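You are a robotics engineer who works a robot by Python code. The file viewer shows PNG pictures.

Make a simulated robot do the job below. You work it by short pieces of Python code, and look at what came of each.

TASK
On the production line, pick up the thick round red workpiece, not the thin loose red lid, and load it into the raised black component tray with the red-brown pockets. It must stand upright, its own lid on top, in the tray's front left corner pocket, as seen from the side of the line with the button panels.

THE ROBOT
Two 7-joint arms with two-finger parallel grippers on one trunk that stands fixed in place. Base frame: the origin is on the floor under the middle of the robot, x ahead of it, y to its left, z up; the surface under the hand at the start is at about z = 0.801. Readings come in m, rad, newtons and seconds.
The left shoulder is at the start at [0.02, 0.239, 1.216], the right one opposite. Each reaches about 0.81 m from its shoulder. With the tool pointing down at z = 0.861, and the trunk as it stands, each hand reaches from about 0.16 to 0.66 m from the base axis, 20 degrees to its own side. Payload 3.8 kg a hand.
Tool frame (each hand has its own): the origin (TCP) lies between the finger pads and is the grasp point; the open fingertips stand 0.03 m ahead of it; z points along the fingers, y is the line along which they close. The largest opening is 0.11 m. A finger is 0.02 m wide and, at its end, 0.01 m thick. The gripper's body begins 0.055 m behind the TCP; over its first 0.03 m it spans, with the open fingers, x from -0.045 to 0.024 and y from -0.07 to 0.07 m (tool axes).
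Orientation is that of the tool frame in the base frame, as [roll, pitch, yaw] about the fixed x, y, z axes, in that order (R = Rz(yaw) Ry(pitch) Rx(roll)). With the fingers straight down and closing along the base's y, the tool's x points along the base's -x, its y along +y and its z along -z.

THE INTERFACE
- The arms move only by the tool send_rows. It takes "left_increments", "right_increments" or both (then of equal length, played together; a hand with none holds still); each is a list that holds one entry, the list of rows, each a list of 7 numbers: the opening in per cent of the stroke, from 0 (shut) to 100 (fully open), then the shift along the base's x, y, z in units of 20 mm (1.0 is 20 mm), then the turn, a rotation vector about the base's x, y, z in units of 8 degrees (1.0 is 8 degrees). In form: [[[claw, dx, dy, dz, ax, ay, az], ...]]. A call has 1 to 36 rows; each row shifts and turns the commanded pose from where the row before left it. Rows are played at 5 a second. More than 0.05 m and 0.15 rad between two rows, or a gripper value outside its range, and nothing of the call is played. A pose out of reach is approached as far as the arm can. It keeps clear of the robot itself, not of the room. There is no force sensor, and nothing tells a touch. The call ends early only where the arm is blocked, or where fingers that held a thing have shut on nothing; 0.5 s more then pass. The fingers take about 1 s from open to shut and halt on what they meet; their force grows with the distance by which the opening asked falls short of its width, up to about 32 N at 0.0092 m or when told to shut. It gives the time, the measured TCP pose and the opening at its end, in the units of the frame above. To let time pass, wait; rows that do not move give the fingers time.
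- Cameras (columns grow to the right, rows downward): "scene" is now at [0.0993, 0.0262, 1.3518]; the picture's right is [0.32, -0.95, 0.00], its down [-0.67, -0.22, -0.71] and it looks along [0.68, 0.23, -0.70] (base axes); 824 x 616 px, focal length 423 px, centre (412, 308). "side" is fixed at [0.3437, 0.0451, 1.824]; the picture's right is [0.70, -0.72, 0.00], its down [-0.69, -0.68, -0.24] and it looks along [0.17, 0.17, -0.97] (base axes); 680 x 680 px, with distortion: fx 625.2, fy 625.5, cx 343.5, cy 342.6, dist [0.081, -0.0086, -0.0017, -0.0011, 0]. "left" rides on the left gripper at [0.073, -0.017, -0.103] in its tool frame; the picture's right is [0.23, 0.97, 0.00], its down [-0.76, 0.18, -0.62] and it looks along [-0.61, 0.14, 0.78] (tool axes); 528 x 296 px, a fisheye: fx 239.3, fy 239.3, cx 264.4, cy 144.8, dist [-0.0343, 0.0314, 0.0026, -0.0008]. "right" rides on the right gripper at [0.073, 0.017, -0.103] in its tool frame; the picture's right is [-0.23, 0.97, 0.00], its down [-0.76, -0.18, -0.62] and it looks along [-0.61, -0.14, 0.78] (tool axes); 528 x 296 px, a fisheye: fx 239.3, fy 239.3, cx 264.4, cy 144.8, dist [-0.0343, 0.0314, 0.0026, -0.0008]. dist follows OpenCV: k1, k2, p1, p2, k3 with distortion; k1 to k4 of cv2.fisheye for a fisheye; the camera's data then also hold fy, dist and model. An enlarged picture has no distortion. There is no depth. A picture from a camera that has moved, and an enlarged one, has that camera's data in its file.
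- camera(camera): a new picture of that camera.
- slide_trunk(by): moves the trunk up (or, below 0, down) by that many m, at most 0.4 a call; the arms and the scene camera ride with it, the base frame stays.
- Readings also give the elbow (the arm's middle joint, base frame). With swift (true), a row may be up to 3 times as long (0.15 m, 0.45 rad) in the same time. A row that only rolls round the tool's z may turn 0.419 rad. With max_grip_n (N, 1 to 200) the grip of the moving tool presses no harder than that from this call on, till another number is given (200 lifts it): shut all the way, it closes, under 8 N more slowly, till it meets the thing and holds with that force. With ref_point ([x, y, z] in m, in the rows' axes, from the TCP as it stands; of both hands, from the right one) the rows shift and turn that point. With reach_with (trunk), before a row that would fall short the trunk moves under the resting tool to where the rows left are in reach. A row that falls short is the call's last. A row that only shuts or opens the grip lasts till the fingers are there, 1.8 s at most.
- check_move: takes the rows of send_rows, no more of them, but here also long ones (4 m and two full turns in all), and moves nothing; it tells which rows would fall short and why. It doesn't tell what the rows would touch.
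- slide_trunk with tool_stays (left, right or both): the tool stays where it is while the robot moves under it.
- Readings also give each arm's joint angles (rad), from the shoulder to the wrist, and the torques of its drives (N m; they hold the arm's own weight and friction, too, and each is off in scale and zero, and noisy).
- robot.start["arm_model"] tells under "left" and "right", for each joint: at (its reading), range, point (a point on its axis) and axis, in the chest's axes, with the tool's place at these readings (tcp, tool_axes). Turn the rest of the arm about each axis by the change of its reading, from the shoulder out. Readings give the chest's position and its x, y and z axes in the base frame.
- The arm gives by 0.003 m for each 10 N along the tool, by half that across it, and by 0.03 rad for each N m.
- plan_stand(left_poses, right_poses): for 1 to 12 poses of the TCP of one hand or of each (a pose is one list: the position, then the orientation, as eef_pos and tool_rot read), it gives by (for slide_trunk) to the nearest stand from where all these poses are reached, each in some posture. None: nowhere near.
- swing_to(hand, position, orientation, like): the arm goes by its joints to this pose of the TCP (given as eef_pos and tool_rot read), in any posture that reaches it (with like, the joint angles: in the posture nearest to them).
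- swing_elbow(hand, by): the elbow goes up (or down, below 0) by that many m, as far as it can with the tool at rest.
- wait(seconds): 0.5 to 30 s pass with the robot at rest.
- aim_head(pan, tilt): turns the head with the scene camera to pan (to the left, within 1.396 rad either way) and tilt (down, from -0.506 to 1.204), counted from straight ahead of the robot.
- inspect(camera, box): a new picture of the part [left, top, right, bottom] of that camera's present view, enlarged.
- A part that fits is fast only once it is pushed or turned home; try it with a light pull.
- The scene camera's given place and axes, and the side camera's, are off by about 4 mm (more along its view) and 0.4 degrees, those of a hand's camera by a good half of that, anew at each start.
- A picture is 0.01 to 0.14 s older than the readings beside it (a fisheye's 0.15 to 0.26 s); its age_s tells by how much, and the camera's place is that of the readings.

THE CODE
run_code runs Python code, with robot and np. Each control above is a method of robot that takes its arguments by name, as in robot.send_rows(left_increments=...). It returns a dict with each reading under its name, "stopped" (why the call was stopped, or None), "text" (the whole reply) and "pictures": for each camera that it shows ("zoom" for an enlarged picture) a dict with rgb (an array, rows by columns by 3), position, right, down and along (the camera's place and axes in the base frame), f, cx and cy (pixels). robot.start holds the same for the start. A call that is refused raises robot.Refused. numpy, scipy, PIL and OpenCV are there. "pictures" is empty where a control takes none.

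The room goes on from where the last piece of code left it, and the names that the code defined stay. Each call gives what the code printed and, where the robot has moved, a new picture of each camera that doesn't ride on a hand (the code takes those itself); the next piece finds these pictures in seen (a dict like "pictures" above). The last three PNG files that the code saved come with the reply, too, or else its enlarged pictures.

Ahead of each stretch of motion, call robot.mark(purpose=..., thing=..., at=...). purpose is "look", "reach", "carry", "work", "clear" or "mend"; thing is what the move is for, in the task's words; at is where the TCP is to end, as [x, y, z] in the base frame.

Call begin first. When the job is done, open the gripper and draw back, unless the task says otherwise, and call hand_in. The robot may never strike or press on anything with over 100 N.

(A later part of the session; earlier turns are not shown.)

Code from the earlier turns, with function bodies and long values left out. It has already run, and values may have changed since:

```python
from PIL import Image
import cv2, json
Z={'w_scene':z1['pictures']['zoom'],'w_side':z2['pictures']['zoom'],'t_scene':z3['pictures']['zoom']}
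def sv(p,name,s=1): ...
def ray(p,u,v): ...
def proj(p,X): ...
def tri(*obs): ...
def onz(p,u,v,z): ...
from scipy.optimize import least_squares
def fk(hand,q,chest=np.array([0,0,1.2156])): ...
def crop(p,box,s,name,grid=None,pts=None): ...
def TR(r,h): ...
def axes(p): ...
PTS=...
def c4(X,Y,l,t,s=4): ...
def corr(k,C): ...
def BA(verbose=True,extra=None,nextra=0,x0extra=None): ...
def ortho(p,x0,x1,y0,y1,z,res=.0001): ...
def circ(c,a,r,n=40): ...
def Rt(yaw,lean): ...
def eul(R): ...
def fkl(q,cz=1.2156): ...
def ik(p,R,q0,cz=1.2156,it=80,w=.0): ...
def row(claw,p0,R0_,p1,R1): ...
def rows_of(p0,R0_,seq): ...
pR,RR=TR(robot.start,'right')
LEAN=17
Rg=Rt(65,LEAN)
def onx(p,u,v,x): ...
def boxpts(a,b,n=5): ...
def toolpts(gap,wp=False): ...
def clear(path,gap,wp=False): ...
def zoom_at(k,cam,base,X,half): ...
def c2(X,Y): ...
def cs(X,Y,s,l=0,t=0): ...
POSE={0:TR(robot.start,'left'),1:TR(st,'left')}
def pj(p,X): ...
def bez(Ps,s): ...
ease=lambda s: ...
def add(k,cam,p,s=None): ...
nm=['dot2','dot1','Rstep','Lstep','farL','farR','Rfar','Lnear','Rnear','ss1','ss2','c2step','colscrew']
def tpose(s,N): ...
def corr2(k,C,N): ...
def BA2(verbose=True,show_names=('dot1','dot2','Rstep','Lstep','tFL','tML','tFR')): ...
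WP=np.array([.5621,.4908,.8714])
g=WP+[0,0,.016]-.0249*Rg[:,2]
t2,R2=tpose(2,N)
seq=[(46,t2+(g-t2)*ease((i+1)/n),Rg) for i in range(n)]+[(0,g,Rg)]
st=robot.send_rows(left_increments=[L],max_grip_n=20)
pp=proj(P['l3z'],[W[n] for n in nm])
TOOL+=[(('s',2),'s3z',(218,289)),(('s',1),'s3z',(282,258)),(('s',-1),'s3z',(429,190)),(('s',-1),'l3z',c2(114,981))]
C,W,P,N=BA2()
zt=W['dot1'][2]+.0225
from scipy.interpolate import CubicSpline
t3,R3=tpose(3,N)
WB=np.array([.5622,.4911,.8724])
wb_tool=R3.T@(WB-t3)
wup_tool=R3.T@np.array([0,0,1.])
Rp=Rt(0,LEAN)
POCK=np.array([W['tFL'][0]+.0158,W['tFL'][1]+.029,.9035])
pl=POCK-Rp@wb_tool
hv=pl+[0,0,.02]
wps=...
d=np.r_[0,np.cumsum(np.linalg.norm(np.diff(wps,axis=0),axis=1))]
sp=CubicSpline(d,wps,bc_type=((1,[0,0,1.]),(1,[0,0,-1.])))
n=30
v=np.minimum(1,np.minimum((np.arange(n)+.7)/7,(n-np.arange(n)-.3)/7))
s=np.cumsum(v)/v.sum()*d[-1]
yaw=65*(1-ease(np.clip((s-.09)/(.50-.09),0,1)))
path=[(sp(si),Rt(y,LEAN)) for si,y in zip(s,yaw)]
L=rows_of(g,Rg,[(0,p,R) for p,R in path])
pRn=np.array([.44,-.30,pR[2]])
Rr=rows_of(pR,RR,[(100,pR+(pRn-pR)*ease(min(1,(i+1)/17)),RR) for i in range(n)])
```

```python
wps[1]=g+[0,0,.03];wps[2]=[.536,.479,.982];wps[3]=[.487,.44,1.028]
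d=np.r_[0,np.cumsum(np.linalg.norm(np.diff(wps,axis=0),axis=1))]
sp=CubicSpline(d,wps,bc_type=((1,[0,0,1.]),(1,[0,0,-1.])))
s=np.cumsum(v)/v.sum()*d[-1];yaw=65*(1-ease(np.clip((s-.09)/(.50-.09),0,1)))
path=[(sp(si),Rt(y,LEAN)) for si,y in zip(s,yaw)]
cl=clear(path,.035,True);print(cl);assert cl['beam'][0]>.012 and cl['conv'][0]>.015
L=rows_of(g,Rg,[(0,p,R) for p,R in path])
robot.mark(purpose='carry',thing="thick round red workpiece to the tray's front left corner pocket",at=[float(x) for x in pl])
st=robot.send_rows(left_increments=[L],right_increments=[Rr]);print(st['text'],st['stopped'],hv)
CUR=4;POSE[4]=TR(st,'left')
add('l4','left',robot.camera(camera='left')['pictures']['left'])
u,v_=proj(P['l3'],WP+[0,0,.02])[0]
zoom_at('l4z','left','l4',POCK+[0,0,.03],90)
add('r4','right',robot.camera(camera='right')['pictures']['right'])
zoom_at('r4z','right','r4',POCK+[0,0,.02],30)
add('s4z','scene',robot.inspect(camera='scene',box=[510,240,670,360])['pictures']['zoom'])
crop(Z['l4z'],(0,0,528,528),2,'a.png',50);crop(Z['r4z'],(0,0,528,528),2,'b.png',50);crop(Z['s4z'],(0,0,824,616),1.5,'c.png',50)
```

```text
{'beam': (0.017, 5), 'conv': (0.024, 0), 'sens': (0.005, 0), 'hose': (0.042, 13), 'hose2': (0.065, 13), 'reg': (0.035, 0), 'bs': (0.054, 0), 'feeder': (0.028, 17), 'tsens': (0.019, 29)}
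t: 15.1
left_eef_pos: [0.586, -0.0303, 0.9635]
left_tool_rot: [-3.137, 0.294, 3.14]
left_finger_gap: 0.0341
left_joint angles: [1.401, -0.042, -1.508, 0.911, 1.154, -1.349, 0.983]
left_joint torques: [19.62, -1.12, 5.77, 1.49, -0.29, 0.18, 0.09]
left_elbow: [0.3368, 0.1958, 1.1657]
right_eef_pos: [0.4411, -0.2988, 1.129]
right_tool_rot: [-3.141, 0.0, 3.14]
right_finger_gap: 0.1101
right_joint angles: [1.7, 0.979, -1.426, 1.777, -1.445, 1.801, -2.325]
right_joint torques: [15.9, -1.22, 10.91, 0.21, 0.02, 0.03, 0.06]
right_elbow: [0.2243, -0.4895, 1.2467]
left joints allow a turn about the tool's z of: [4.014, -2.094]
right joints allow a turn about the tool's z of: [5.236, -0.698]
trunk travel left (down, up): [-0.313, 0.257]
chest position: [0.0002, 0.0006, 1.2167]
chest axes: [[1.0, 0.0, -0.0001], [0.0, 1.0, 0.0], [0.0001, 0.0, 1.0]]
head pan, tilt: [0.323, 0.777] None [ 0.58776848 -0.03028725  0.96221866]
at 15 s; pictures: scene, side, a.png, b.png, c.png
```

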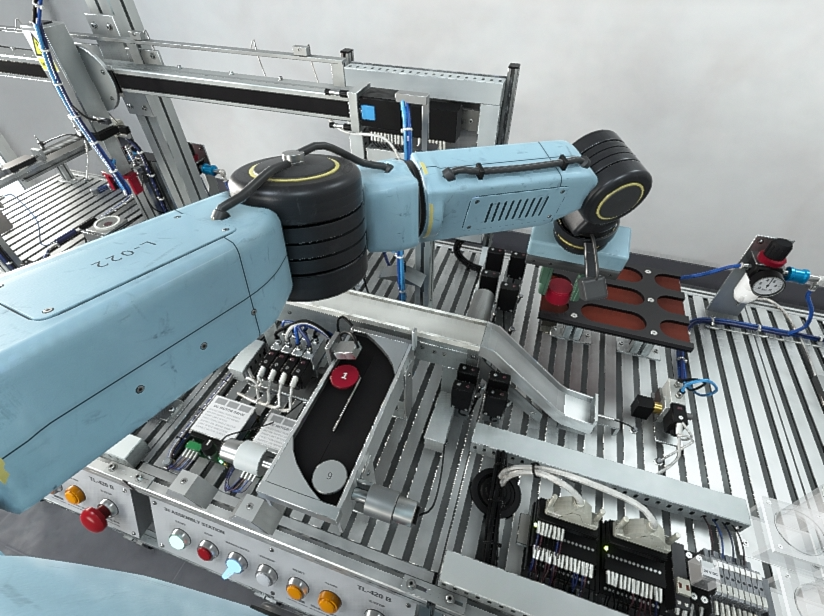

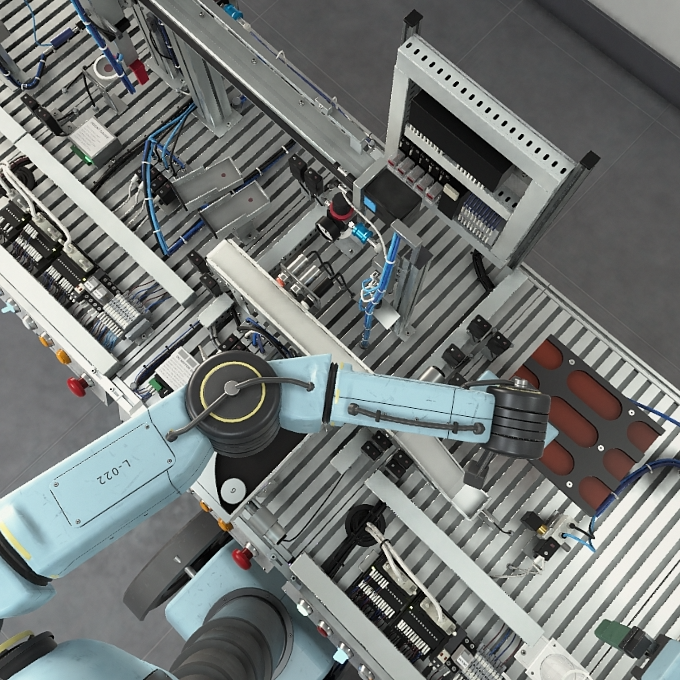

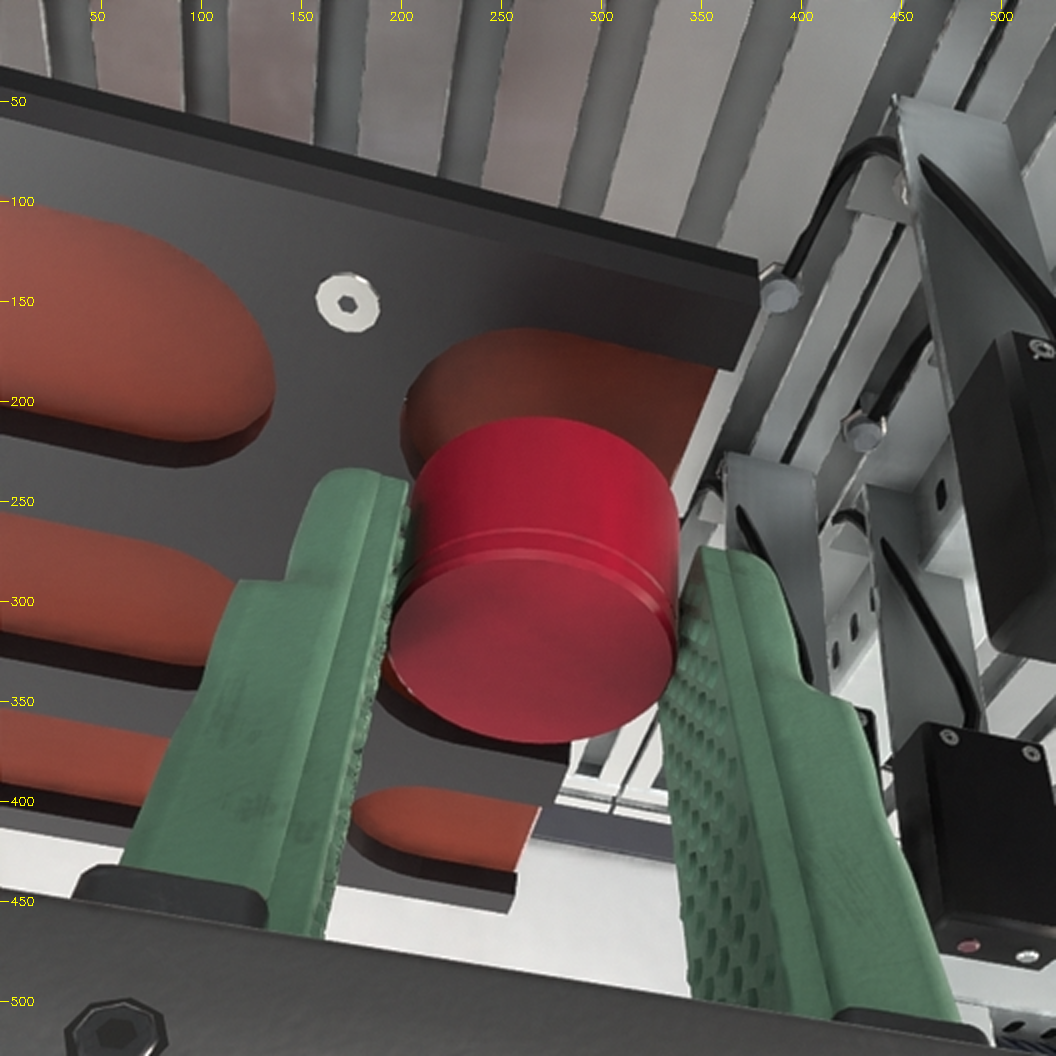

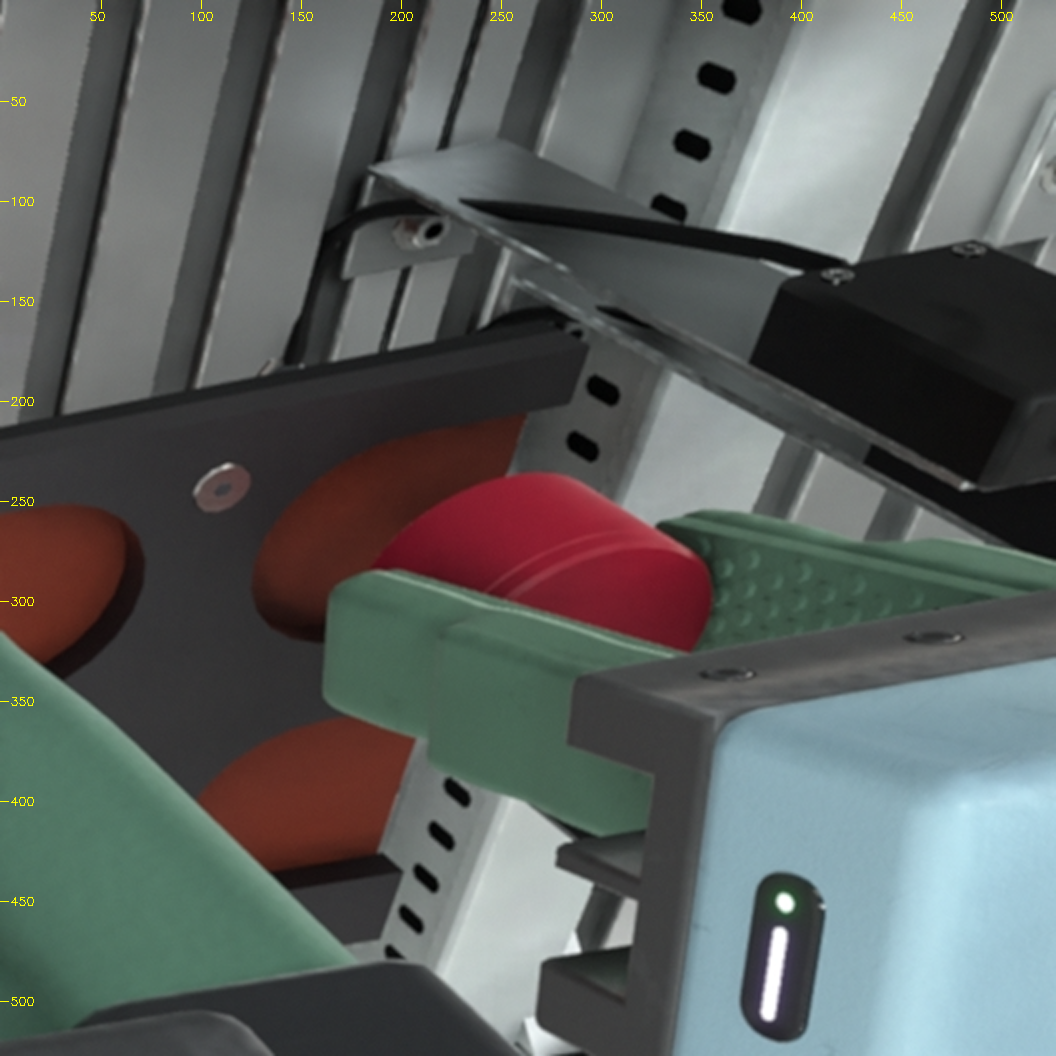

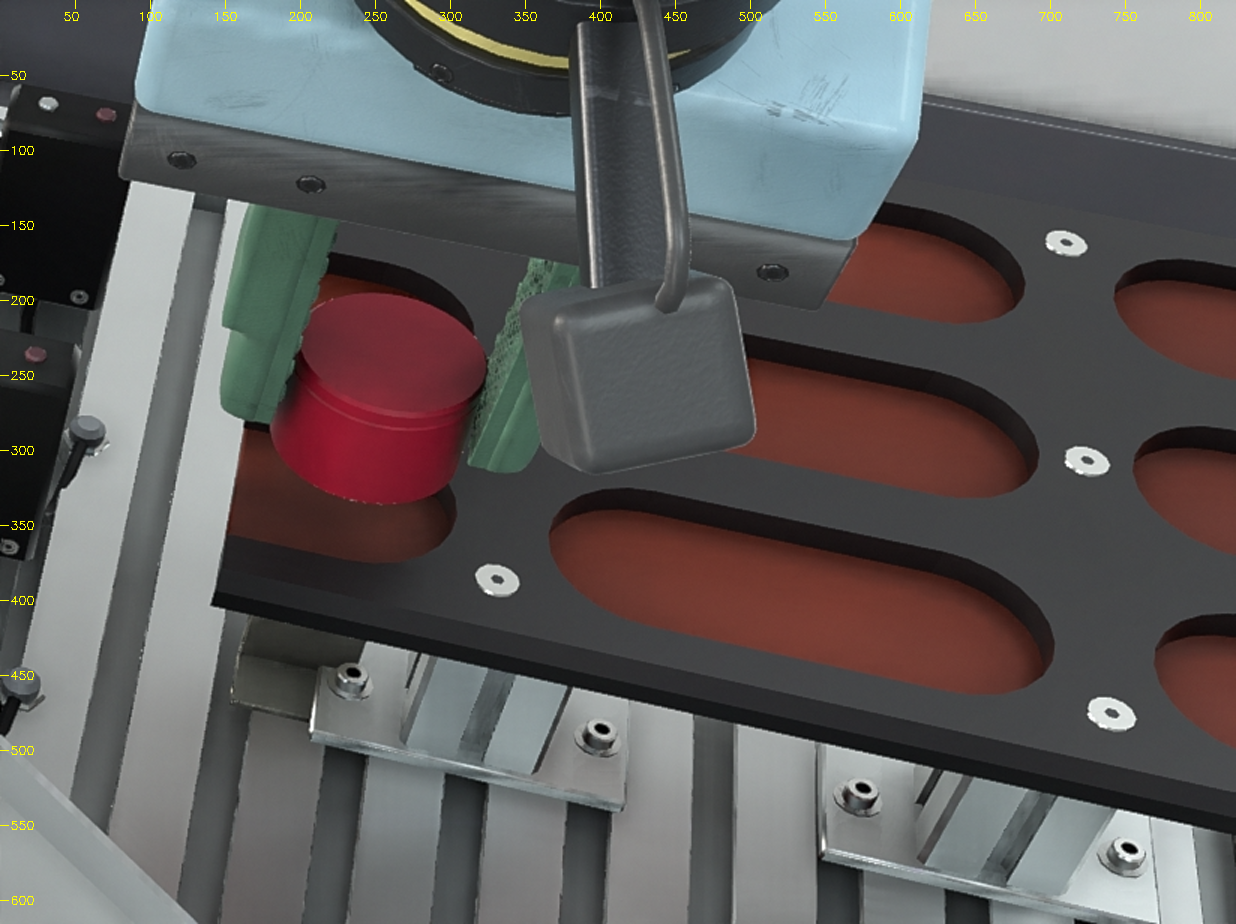

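```python
c15=lambda X,Y:cs(X,Y,1.5)
PTS['tFL'].update(l4z=c2(347,303),r4z=c2(222,488),s4z=c15(497,579),p_scene=(390,331),p_side=(305,488.5),p_r=(171,220))
PTS['tML'].update(p_scene=(406,147.5),p_side=(493,277.5),p_r=(234,408))
PTS['tFR']['s4z']=c15(1112,713);PTS['tMR']['s4z']=c15(1087,460);PTS['tBR']['s4z']=c15(1066,242)
PTS['fs_red']={'l4z':c2(968,945),'s4z':c15(106,115),'t_side':(58,19)}
PTS['fs_white']={'l4z':c2(1027,956),'s4z':c15(48,104)}
PTS['fs_screw']={'l4z':c2(949,737),'s4z':c15(79,297),'p_scene':(62,109),'r0z':(337,299)}
PTS['ns_screw']={'l4z':c2(1042,349),'s4z':c15(9,547),'r4z':c2(838,275),'p_r':(498,101)}
PTS['gl1']={'l4z':c2(782,294),'s4z':c15(20,681),'p_scene':(16,411),'p_side':(91,195),'p_r':(457,97)}
PTS['gl2']={'l4z':c2(865,436),'s4z':c15(86,428),'p_scene':(68,213),'p_side':(72,35),'p_r':(488,301)}
PTS['pc']={'l4z':c2(733,371),'r4z':c2(572,403),'p_side':(137,352.5)}
TOOL+=[(('s',2),'s4z',c15(181,160)),(('s',1),'s4z',c15(311,184)),(('s',-2),'s4z',c15(772,272)),(('s',-2),'r4z',c2(727,674)),(('s',-1),'r4z',c2(934,637)),(('s',-1),'l4z',c2(116,1036))]
C,W,P,N=BA2(show_names=('dot1','tFL','tML','tFR','pc','ns_screw'))
t3,R3=tpose(3,N);t4,R4=tpose(4,N)
WB=W['dot1']+np.array([.5622-.5848,.4911-.4905,0]);wb_tool=R3.T@(WB-t3);wup_tool=R3.T@np.array([0,0,1.])
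wb=t4+R4@wb_tool;wu=R4@wup_tool;print('tcp',t4,'wp bottom',wb,'axis',wu)
zT=W['tFL'][2]-.0005
pc_=np.array([W['tFL'][0]+.016,W['tFL'][1]+.0275,zT])
mod=np.vstack([circ(wb+wu*.0005,wu,.0175,60),circ(wb+wu*.0222,wu,.0172,60),circ(pc_,[0,0,1],.019,60)])
crop(Z['l4z'],(140,120,400,390),4,'a.png',50,pts=proj(P['l4z'],mod));crop(Z['r4z'],(80,150,380,380),3.5,'b.png',50,pts=proj(P['r4z'],mod));crop(Z['s4z'],(120,170,380,420),4,'c.png',50,pts=proj(P['s4z'],mod));print(pc_)
```

```text
res farR l2z [-1.6 -0.5]
  res colscrew l0z [-0.1  2. ]
  res fs_red l4z [-2.4  0.1]
  res fs_red s4z [-63.2  -1. ]
  res fs_red t_side [-0.3 62.2]
  res fs_white l4z [-0.7  3.8]
  res fs_white s4z [-0.8 20.8]
  res fs_screw l4z [-0.1 -5.7]
  res fs_screw s4z [ 0.6 -1.7]
  res fs_screw p_scene [-0.5 -1.9]
  res fs_screw r0z [ -0.5 -19.7]
  res gl1 p_side [1.6 0.4]
  res gl1 p_r [ 2.7 -0.9]
  res gl2 l4z [-1.1 53. ]
  res gl2 s4z [-3.8 -0.1]
  res gl2 p_scene [-6.3 -0.8]
  res gl2 p_side [ 40.1 148.4]
  res gl2 p_r [ -0.4 -75.9]
  tool ('t', 1, -1) lf1_scene [-1.7  0.1]
  tool ('s', 2) s4z [ 0.9 -1.9]
scene [-0.9  0.5  0.2] [-0.31 -0.14  0.11]
side [ 1.4 -0.4  0.1] [ 0.11 -0.02  0.5 ]
left [ 1.8 -0.4  1.9] [-0.16 -0.07 -0.14]
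right [ 0.1  0.5 -1.8] [-0.04  0.04 -0.1 ]
[ 0.0232  0.0252  0.0459 -0.0647  0.0095  0.0558  0.0294]
{('left', 0): [0.0, 0.2, 0.0, -0.6, 0.5, 0.4], ('left', 1): [-0.8, 0.3, -0.4, -0.4, 3.1, 1.6], ('left', 2): [0.2, -0.1, 1.4, 1.3, -1.0, -0.2], ('left', 3): [-0.2, -0.5, -0.6, -0.6, -0.6, -1.2], ('left', 4): [0.6, 0.1, -0.3, -0.7, -1.9, -5.0], ('right', 0): [-0.7, -0.7, 1.9, -0.4, 0.4, 0.9], ('right', 4): [0.8, 0.7, -1.2, 0.2, -0.6, -0.3], ('scene', 0): [0.0, -0.0, -0.1, -0.2, 0.0, -0.6], ('scene', 1): [-0.1, 0.2, -0.6, -0.5, 0.1, 0.7], ('scene', 2): [0.3, -0.1, 0.1, 0.5, 0.2, -0.2], ('scene', 3): [0.2, -0.1, -0.3, -0.1, -0.5, 0.6], ('scene', 4): [-0.5, -0.0, 0.9, 0.4, 0.8, -0.4]}
tFL [ 0.581  -0.0601  0.9086] [0.8 0.6 1.6]
tML [ 0.6514 -0.0601  0.9086] [0.9 0.7 1.7]
tFR [ 0.5811 -0.1679  0.9088] [1.  0.8 1.7]
dot1 [0.5848 0.4905 0.8718] [0.6 1.  2.1]
ns_screw [0.5693 0.0293 0.9004] [0.8 0.6 1.7]
pc [ 0.5781 -0.0102  0.908 ] [0.8 0.6 1.6]
tcp [ 0.58664936 -0.03023296  0.96324939] wp bottom [ 0.59589909 -0.03037157  0.9241149 ] axis [-0.00222043  0.00677317  0.9999746 ]
[ 0.59704828 -0.03259778  0.90808562]
at 15 s; pictures: a.png, b.png, c.png
```

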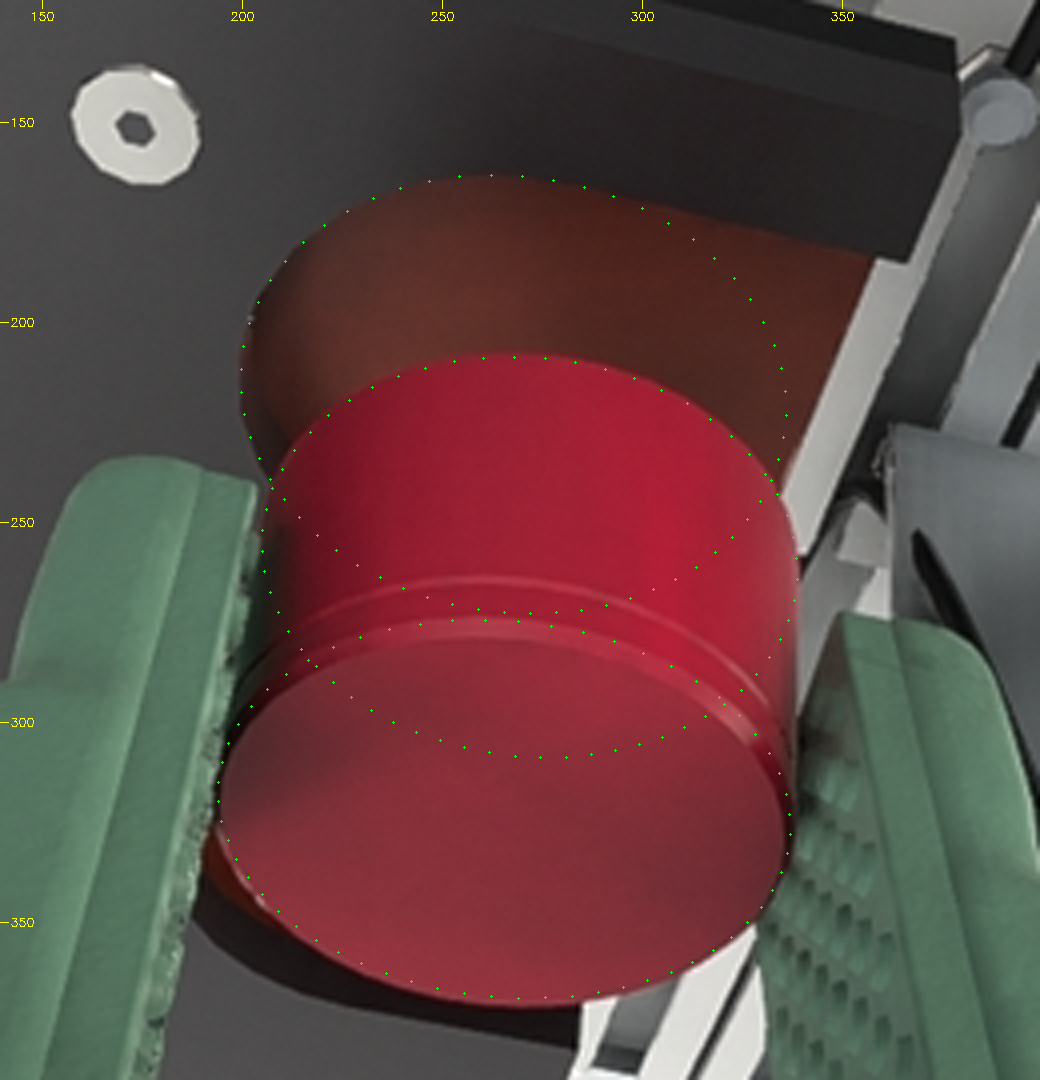

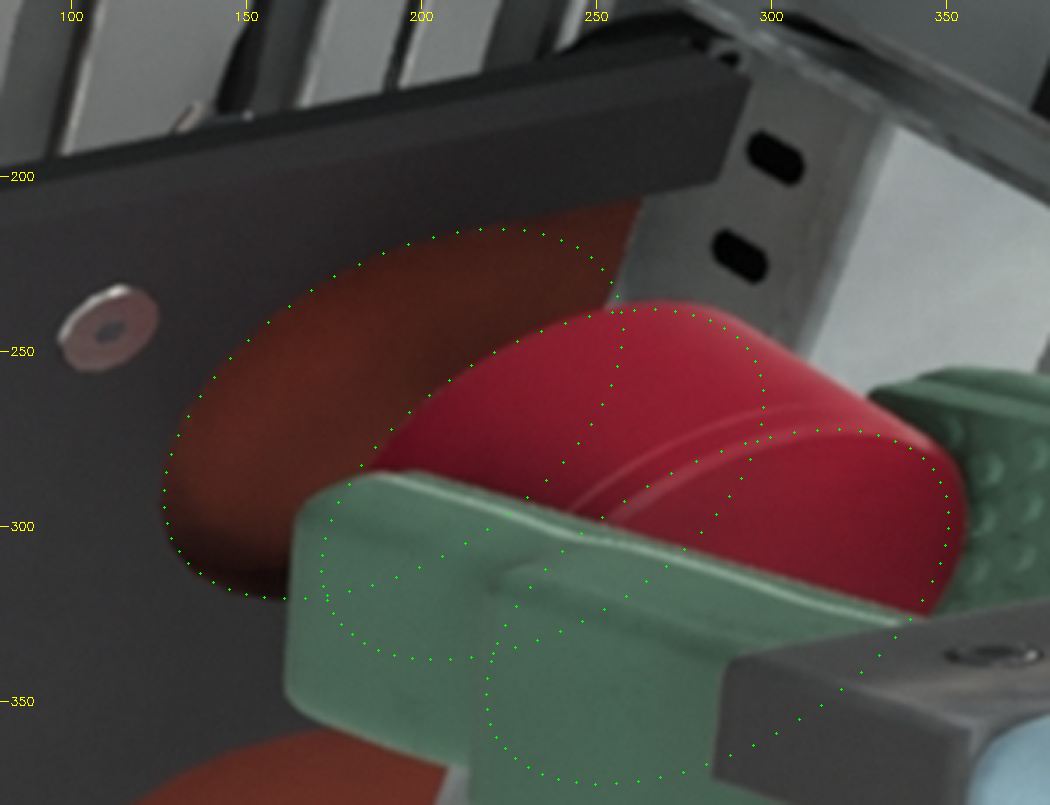

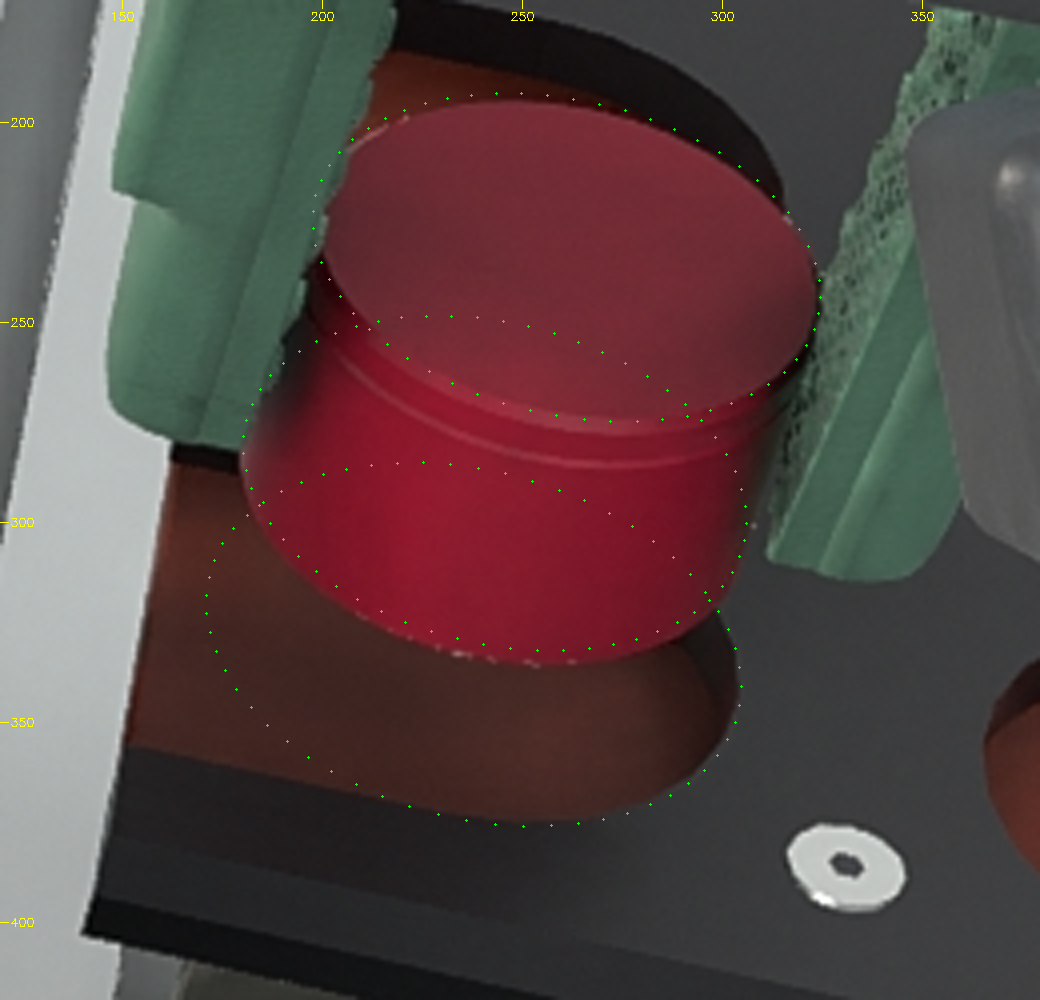

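```python
for n_ in('fs_red','fs_white','fs_screw','gl2','gl1'): PTS.pop(n_)
add('l4w','left',robot.inspect(camera='left',box=[90,0,270,180])['pictures']['zoom'])
add('r4w','right',robot.inspect(camera='right',box=[330,110,440,220])['pictures']['zoom'])
def blob(k,X,rad):
    uv=proj(P[k],X)[0];im=Z[k]['rgb'].astype(float).min(2);u,v=int(uv[0]),int(uv[1])
    if not(rad<u<im.shape[1]-rad and rad<v<im.shape[0]-rad): return None
    sub=im[v-rad:v+rad,u-rad:u+rad];m=(sub>(np.median(sub)+sub.max())/2).astype(np.uint8)
    cn=max(cv2.findContours(m,cv2.RETR_EXTERNAL,cv2.CHAIN_APPROX_NONE)[0],key=cv2.contourArea);M=cv2.moments(cn)
    if M['m00']<5: return None
    return uv.round(1),(round(u-rad+M['m10']/M['m00'],1),round(v-rad+M['m01']/M['m00'],1)),M['m00']
for k in('l4w','r4w'):
    for n_ in('tFL','tML','tBL','tFR','tMR','tBR'): print(k,n_,blob(k,W[n_],18))
crop(Z['l4w'],(0,0,528,528),2,'a.png',50);crop(Z['r4w'],(0,0,528,528),2,'b.png',50)
```

```text
l4w tFL (array([432.5, 244.6]), (432.7, 244.0), 398.5)
l4w tML (array([421. , 386.5]), (426.2, 383.6), 36.0)
l4w tBL (array([414.1, 466. ]), (429.4, 481.6), 9.5)
l4w tFR (array([ 48.3, 155.7]), (50.1, 152.4), 580.0)
l4w tMR (array([151.1, 334.5]), (150.9, 332.3), 193.5)
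l4w tBR (array([206.6, 431. ]), (202.2, 444.1), 185.0)
r4w tFL None
r4w tML (array([334.8, 127.1]), (349.0, 111.0), 18.5)
r4w tBL (array([307.2, 227.9]), (320.7, 238.9), 57.5)
r4w tFR (array([118.1,  50.1]), (102.1, 63.4), 25.5)
r4w tMR (array([112.9, 165.4]), (113.3, 164.4), 135.5)
r4w tBR (array([108.5, 259.1]), (110.1, 270.9), 137.0)
at 15 s; pictures: a.png, b.png
```

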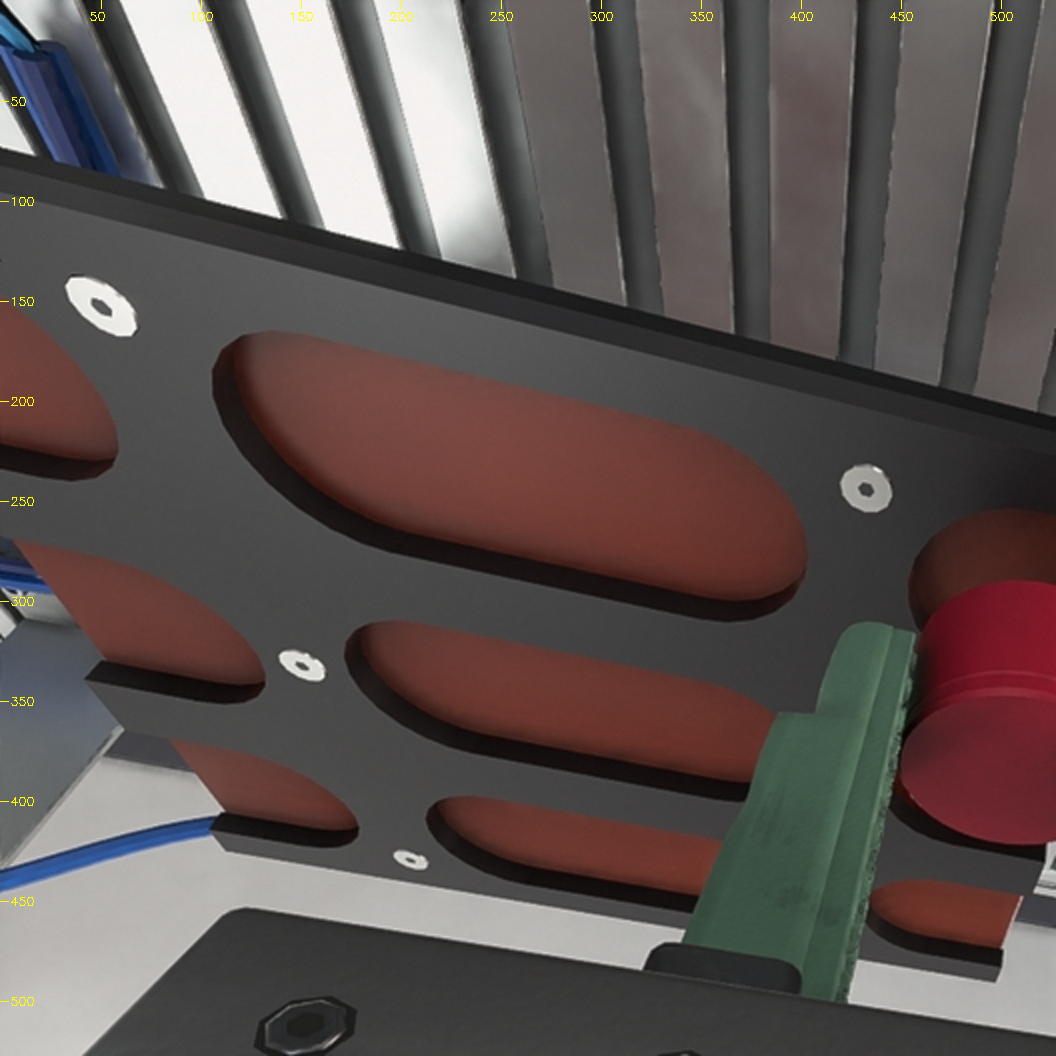

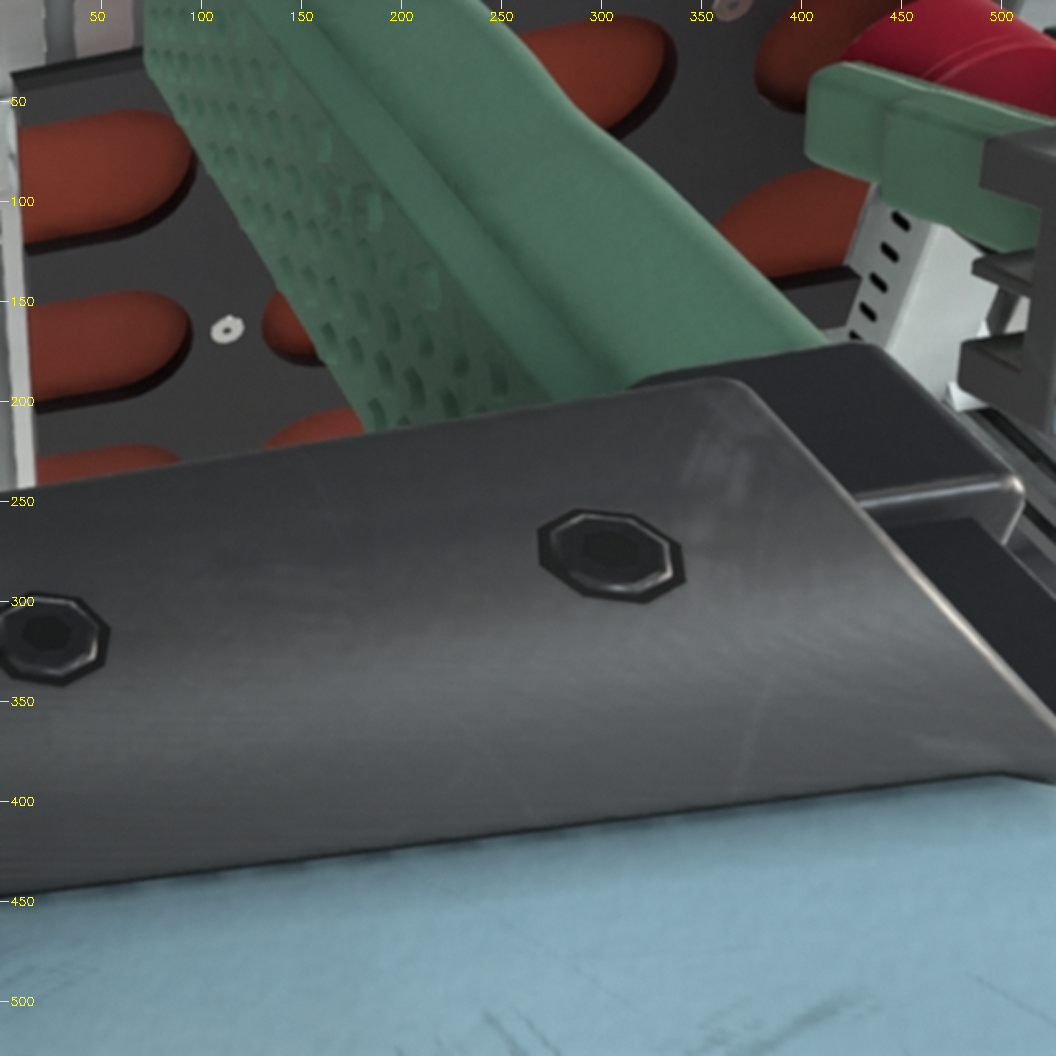

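```python
PTS['tFL']['l4w']=(432.7,244.2);PTS['tFR']['l4w']=(50.3,153.0);PTS['tMR']['l4w']=(150.9,332.5);PTS['tBR']['l4w']=c2(410,859);PTS['tMR']['r4w']=(113.3,164.6)
TOOL+=[(('s',-2),'l4w',c2(305,1025))]
C,W,P,N=BA2(show_names=('dot1','tFL','tML','tFR','pc'))
t3,R3=tpose(3,N);t4,R4=tpose(4,N)
WB=W['dot1']+np.array([.5622-.5848,.4911-.4905,0]);wb=t4+R4@R3.T@(WB-t3);wu=R4@R3.T@np.array([0,0,1.]);print('kin',t4,wb,wu)
A_=lambda L_:[cs(*q,4,140,120) for q in L_];B_=lambda L_:[cs(*q,3.5,80,150) for q in L_];C_=lambda L_:[cs(*q,4,120,170) for q in L_]
obs=[('l4z',0,A_([(300,438),(370,385),(440,361),(514,353),(600,363),(690,398),(760,460),(795,535)])),
('l4z',1,A_([(230,862),(290,930),(380,980),(520,1008),(650,985),(740,930),(785,860)])),
('r4z',0,B_([(380,452),(430,398),(500,350),(570,319),(660,300)])),('r4z',1,B_([(960,478),(967,510),(958,560),(935,608)])),
('s4z',0,C_([(250,492),(295,563),(360,613),(450,651),(545,665),(640,652),(710,610)])),('s4z',1,C_([(420,113),(520,101),(620,115),(720,158),(790,225)]))]
def rs(x):
    b=x[:3];r_=x[3];h=x[4];out=[]
    for k,top,L_ in obs:
        c=b+wu*(h if top else .0005)
        for uv in L_:
            o,d_=ray(P[k],*uv);X=o+d_*((c-o)@wu)/(d_@wu);out.append(np.linalg.norm(X-c)-(r_-.0007*top))
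    return np.array(out)*1000
s_=least_squares(rs,np.r_[wb,.0175,.0228],x_scale=.001);print('fit',s_.x.round(4),np.abs(s_.fun).max().round(2))
zT=W['tFL'][2]-.0005
Image.fromarray(np.hstack([ortho(P[k],.57,.625,-.065,-.005,zT) for k in('p_scene','p_side','l4z')])).save('a.png')
print(onz(P['p_scene'],194,195.5,zT),[onz(P['p_scene'],191,212,zT-dz) for dz in(.005,.006)])
print(onz(P['l4z'],*c2(514,892),zT),[onz(P['l4z'],*c2(516,872),zT-dz) for dz in(.005,.006)])
```

```text
res farR l2z [-1.6 -0.5]
  res colscrew l0z [-0.3  1.8]
  tool ('t', 1, -1) lf1_scene [-1.7  0.2]
  tool ('s', 2) s4z [-0.2 -1.6]
scene [-0.2  0.8  0.6] [-0.28 -0.19  0.15]
side [ 1.6 -1.9  0.1] [ 0.04 -0.04  0.51]
left [ 1.8 -0.4  1.8] [-0.2  -0.04 -0.19]
right [-0.5  0.3 -2.2] [-0.11  0.08 -0.08]
[ 0.0233  0.0252  0.0459 -0.0648  0.0095  0.0558  0.0292]
{('left', 0): [-0.0, -0.0, -0.1, 0.1, 0.8, -0.2], ('left', 1): [-0.6, 0.3, -0.5, -0.2, 3.5, 1.2], ('left', 2): [0.4, -0.0, 1.3, 1.4, -0.8, -0.5], ('left', 3): [-0.0, -0.4, -0.7, -0.6, -0.4, -1.6], ('left', 4): [0.2, 0.2, 0.1, -0.7, -2.5, -0.1], ('right', 0): [-0.4, -0.5, 1.2, -0.3, -0.0, 0.7], ('right', 4): [0.2, 0.2, -0.7, 0.2, -0.7, 0.0], ('scene', 0): [-0.3, -0.2, -0.0, -0.3, -0.3, -0.3], ('scene', 1): [-0.2, 0.4, -0.5, -0.6, 0.2, 0.6], ('scene', 2): [0.2, -0.0, 0.1, 0.6, 0.4, -0.0], ('scene', 3): [0.2, -0.1, -0.3, -0.0, -0.4, 0.8], ('scene', 4): [0.1, -0.1, 0.7, 0.6, 0.8, -1.0]}
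tFL [ 0.5811 -0.06    0.9085] [0.8 0.6 1.6]
tML [ 0.6515 -0.06    0.9085] [0.9 0.7 1.6]
tFR [ 0.5814 -0.168   0.9082] [0.9 0.8 1.6]
dot1 [0.585  0.4908 0.8718] [0.6 1.  2.1]
pc [ 0.5781 -0.0098  0.9078] [0.7 0.6 1.6]
kin [ 0.58620615 -0.03010457  0.9635843 ] [ 0.59554959 -0.03012435  0.9245058 ] [-0.00282564  0.00693132  0.99997199]
fit [ 0.5936 -0.0302  0.9252  0.0171  0.0238] 1.1
[ 0.6161 -0.0099  0.908 ] [array([ 0.6153, -0.0102,  0.903 ]), array([ 0.6165, -0.0103,  0.902 ])]
[ 0.7243 -0.0106  0.908 ] [array([ 0.7238, -0.0107,  0.903 ]), array([ 0.7255, -0.0104,  0.902 ])]
at 15 s; pictures: a.png
```

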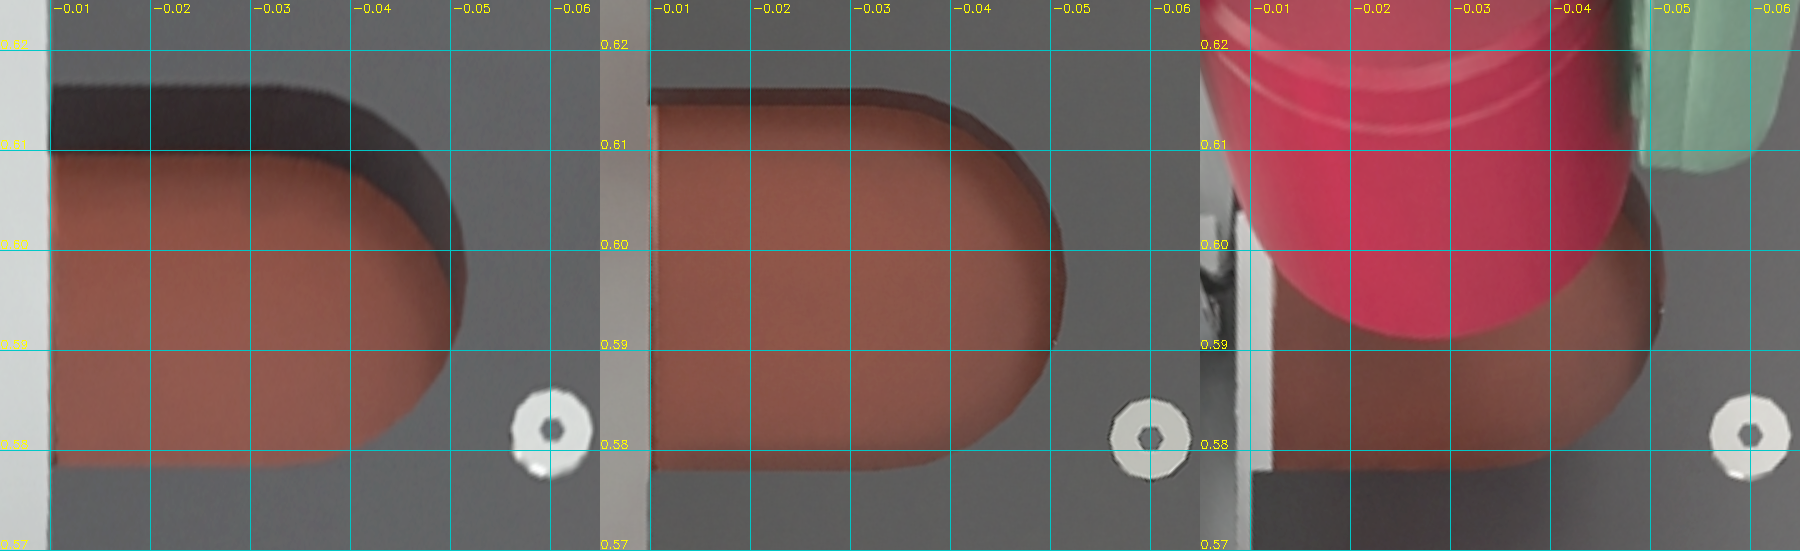

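```python
from scipy.ndimage import map_coordinates, gaussian_filter
from scipy.spatial import ConvexHull
def sil(p,b,u,r_,h,ch=.0007):
    X=np.vstack([circ(b,u,r_-ch,90),circ(b+u*ch,u,r_,90),circ(b+u*(h-ch),u,r_,90),circ(b+u*h,u,r_-ch,90)])
    uv=proj(p,X);H=ConvexHull(uv);return uv[H.vertices],H.equations
def edges(k,b,u):
    poly,_=sil(P[k],b,u,.0175,.023);im=gaussian_filter(Z[k]['rgb'].astype(float),(.6,.6,0));out=[]
    for i in range(len(poly)):
        a,c=poly[i],poly[(i+1)%len(poly)];t=c-a;ln=np.linalg.norm(t);nrm=np.array([t[1],-t[0]])/ln
        for f in np.arange(.5,max(1,ln/4))/max(1,np.ceil(ln/4-.5)):
            q=a+t*f;ss=np.arange(-8,8.01,.25);pp=q+np.outer(ss,nrm)
            col=np.stack([map_coordinates(im[...,j],[pp[:,1],pp[:,0]],order=1) for j in range(3)],1)
            ci,co=col[:6].mean(0),col[-6:].mean(0)
            if ci[0]<1.6*ci[1] or (col[:,1]>col[:,0]*1.15+3).any(): continue
            gr=np.linalg.norm(np.gradient(col,axis=0),axis=1);red=col[:,0]-col[:,1]
            j=np.argmin(np.gradient(red)) if red[-6:].mean()<15 else np.argmax(gr)
            if 5<j<len(ss)-6: out.append(pp[j])
    return np.array(out)
WB0=W['dot1']+np.array([.5620-.5848,.4908-.4905,0]);ez=np.array([0,0,1.])
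V0=('w_scene','w_side','l0z','l1z','l2z','s2z');V4=('l4z','r4z','s4z')
E={k:edges(k,WB0,ez) for k in V0+('l3z',)};E.update({k:edges(k,wb,wu) for k in V4})
def sres(k,p,b,u,r_,h):
    _,eq=sil(p,b,u,r_,h);dd=(E[k]@eq[:,:2].T+eq[:,2]).max(1)
    return dd*((b-p['position'])@p['along'])/p['f']*1000
s0=least_squares(lambda x:np.concatenate([sres(k,P[k],x[:3],ez,x[3],x[4]) for k in V0]),np.r_[WB0,.0175,.023],x_scale=.001,loss='cauchy',f_scale=.3,diff_step=None);print('on chute',s0.x.round(5))
r_,h_=s0.x[3:]
for k in V0: rr=sres(k,P[k],s0.x[:3],ez,r_,h_);print(k,len(rr),np.median(rr).round(2),np.median(np.abs(rr)).round(2))
for VV in(V4,('l4z',),('l4z','r4z'),('r4z','s4z')):
    s4=least_squares(lambda x:np.concatenate([sres(k,P[k],x[:3],wu,r_,h_) for k in VV]),wb,x_scale=.001,loss='cauchy',f_scale=.3)
    print(VV,s4.x.round(4),[(k,len(E[k]),np.median(np.abs(sres(k,P[k],s4.x,wu,r_,h_))).round(2)) for k in V4])
s3=least_squares(lambda x:sres('l3z',P['l3z'],x[:3],ez,r_,h_),WB0,x_scale=.001,loss='cauchy',f_scale=.3);print('l3z',s3.x.round(4))
crop(Z['l4z'],(140,120,400,390),3,'a.png',50,pts=E['l4z']);crop(Z['r4z'],(80,150,380,380),3,'b.png',50,pts=E['r4z']);crop(Z['s4z'],(120,170,380,420),3,'c.png',50,pts=E['s4z'])
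```

```text
on chute [0.56173 0.49068 0.87249 0.01742 0.02311]
w_scene 92 -0.07 0.11
w_side 86 0.04 0.12
l0z 89 -0.0 0.1
l1z 83 0.03 0.14
l2z 96 -0.09 0.15
s2z 82 0.27 0.61
('l4z', 'r4z', 's4z') [ 0.5943 -0.0303  0.9253] [('l4z', 87, np.float64(0.1)), ('r4z', 42, np.float64(0.06)), ('s4z', 75, np.float64(0.84))]
('l4z',) [ 0.5941 -0.0304  0.9258] [('l4z', 87, np.float64(0.07)), ('r4z', 42, np.float64(0.11)), ('s4z', 75, np.float64(1.02))]
('l4z', 'r4z') [ 0.5942 -0.0304  0.9256] [('l4z', 87, np.float64(0.08)), ('r4z', 42, np.float64(0.08)), ('s4z', 75, np.float64(1.0))]
('r4z', 's4z') [ 0.5942 -0.0305  0.9243] [('l4z', 87, np.float64(0.87)), ('r4z', 42, np.float64(0.63)), ('s4z', 75, np.float64(0.11))]
l3z [0.5621 0.4903 0.8727]
at 15 s; pictures: a.png, b.png, c.png
```

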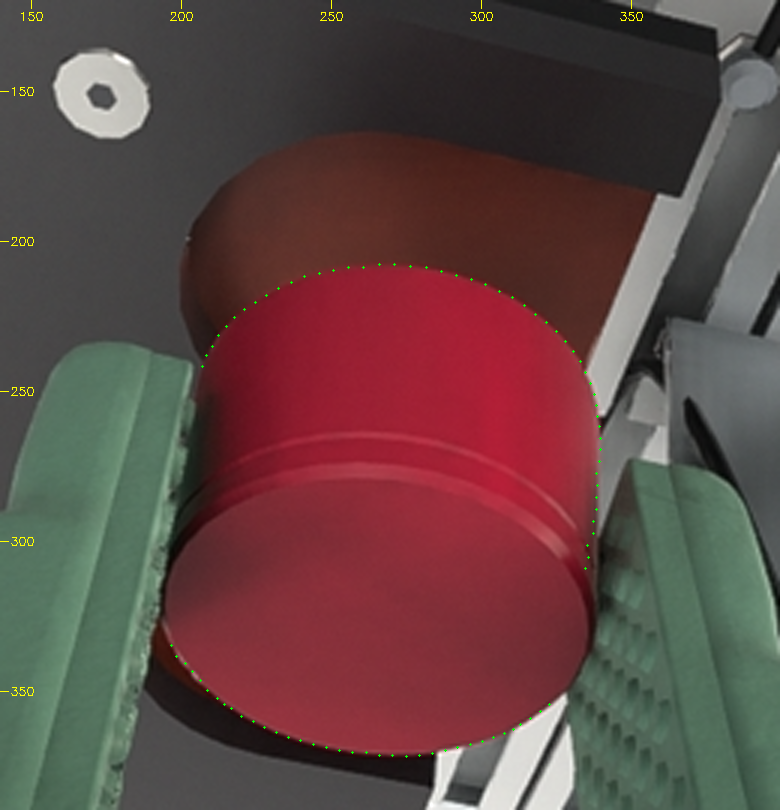

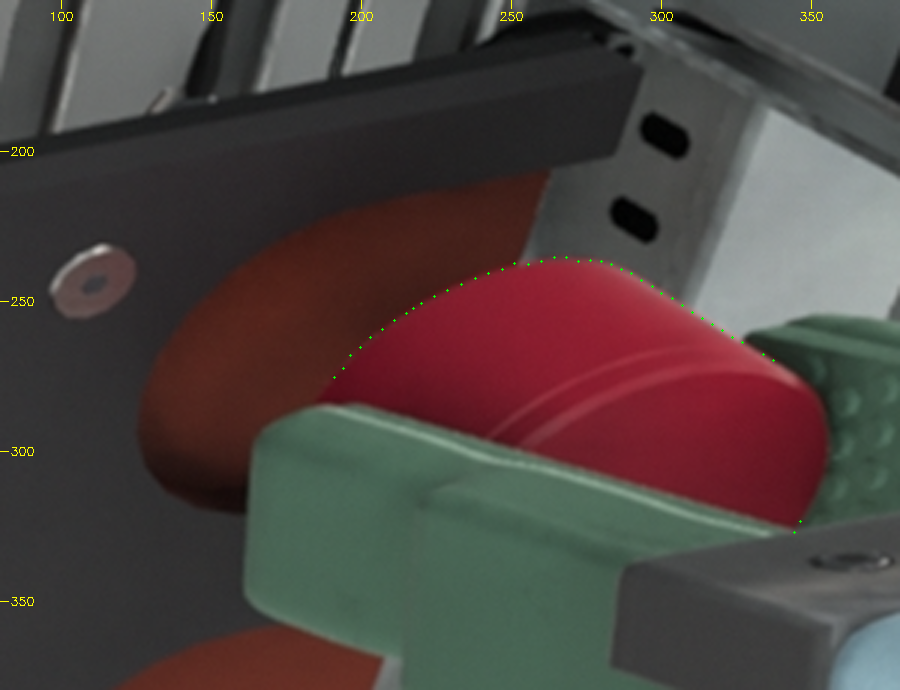

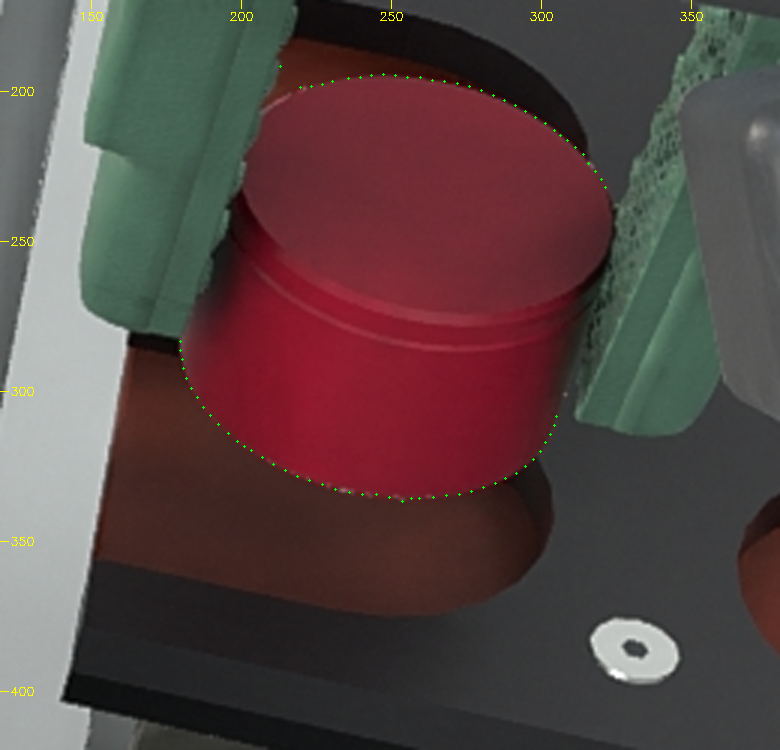

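```python
rr_=robot.camera(camera='left');print(rr_['text'],rr_['pictures']['left']['position'],Z['l4']['position'])
zoom_at('l4zb','left','l4',POCK+[0,0,.03],90);zoom_at('r4zb','right','r4',POCK+[0,0,.02],30)
add('s4zb','scene',robot.inspect(camera='scene',box=[510,240,670,360])['pictures']['zoom'])
for k in V4:
    kb=k+'b';E[kb]=edges(kb,wb,wu)
    print(k,Z[k]['position'],Z[kb]['position'],[(Z[j]['f'],Z[j]['cx'],Z[j]['cy']) for j in(k,kb)],blob(k,W['tFL'],25),blob(kb,W['tFL'],25))
V4b=[k+'b' for k in V4]
for VV in(V4b,V4b[:1],V4b[:2],V4b[1:]):
    s4=least_squares(lambda x:np.concatenate([sres(k,P[k],x[:3],wu,r_,h_) for k in VV]),wb,x_scale=.001,loss='cauchy',f_scale=.3)
    print(VV,s4.x.round(4),[(k,len(E[k]),np.median(np.abs(sres(k,P[k],s4.x,wu,r_,h_))).round(2)) for k in V4b])
```

```text
taken [ 0.4868 -0.0456  1.0415] [ 0.4868 -0.0456  1.0415]
l4z [ 0.4868 -0.0456  1.0415] [ 0.4868 -0.0456  1.0415] [(590.9, 275.0, 385.6), (590.9, 275.0, 385.6)] (array([173. , 151.6]), (173.5, 151.2), 636.0) (array([173. , 151.6]), (173.5, 151.2), 634.0)
r4z [ 0.367  -0.2825  1.231 ] [ 0.367  -0.2825  1.231 ] [(1096.7, -711.7, 486.2), (1096.7, -711.7, 486.2)] (array([111.8, 244. ]), (107.6, 235.8), 17.5) (array([111.8, 244. ]), (108.3, 235.4), 15.5)
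s4z [0.0994 0.0262 1.3527] [0.0994 0.0262 1.3527] [(2169.9, -501.7, 349.1), (2169.9, -501.7, 349.1)] (array([331.5, 386.7]), (331.1, 386.2), 406.5) (array([331.5, 386.7]), (331.1, 386.2), 406.5)
['l4zb', 'r4zb', 's4zb'] [ 0.5944 -0.0303  0.9252] [('l4zb', 86, np.float64(0.1)), ('r4zb', 41, np.float64(0.08)), ('s4zb', 76, np.float64(0.82))]
['l4zb'] [ 0.5941 -0.0304  0.9257] [('l4zb', 86, np.float64(0.07)), ('r4zb', 41, np.float64(0.12)), ('s4zb', 76, np.float64(1.02))]
['l4zb', 'r4zb'] [ 0.5942 -0.0304  0.9256] [('l4zb', 86, np.float64(0.07)), ('r4zb', 41, np.float64(0.07)), ('s4zb', 76, np.float64(1.0))]
['r4zb', 's4zb'] [ 0.5942 -0.0305  0.9242] [('l4zb', 86, np.float64(0.89)), ('r4zb', 41, np.float64(0.75)), ('s4zb', 76, np.float64(0.12))]
at 15 s; pictures: 093_zoom.png, 094_zoom.png, 095_zoom.png
```

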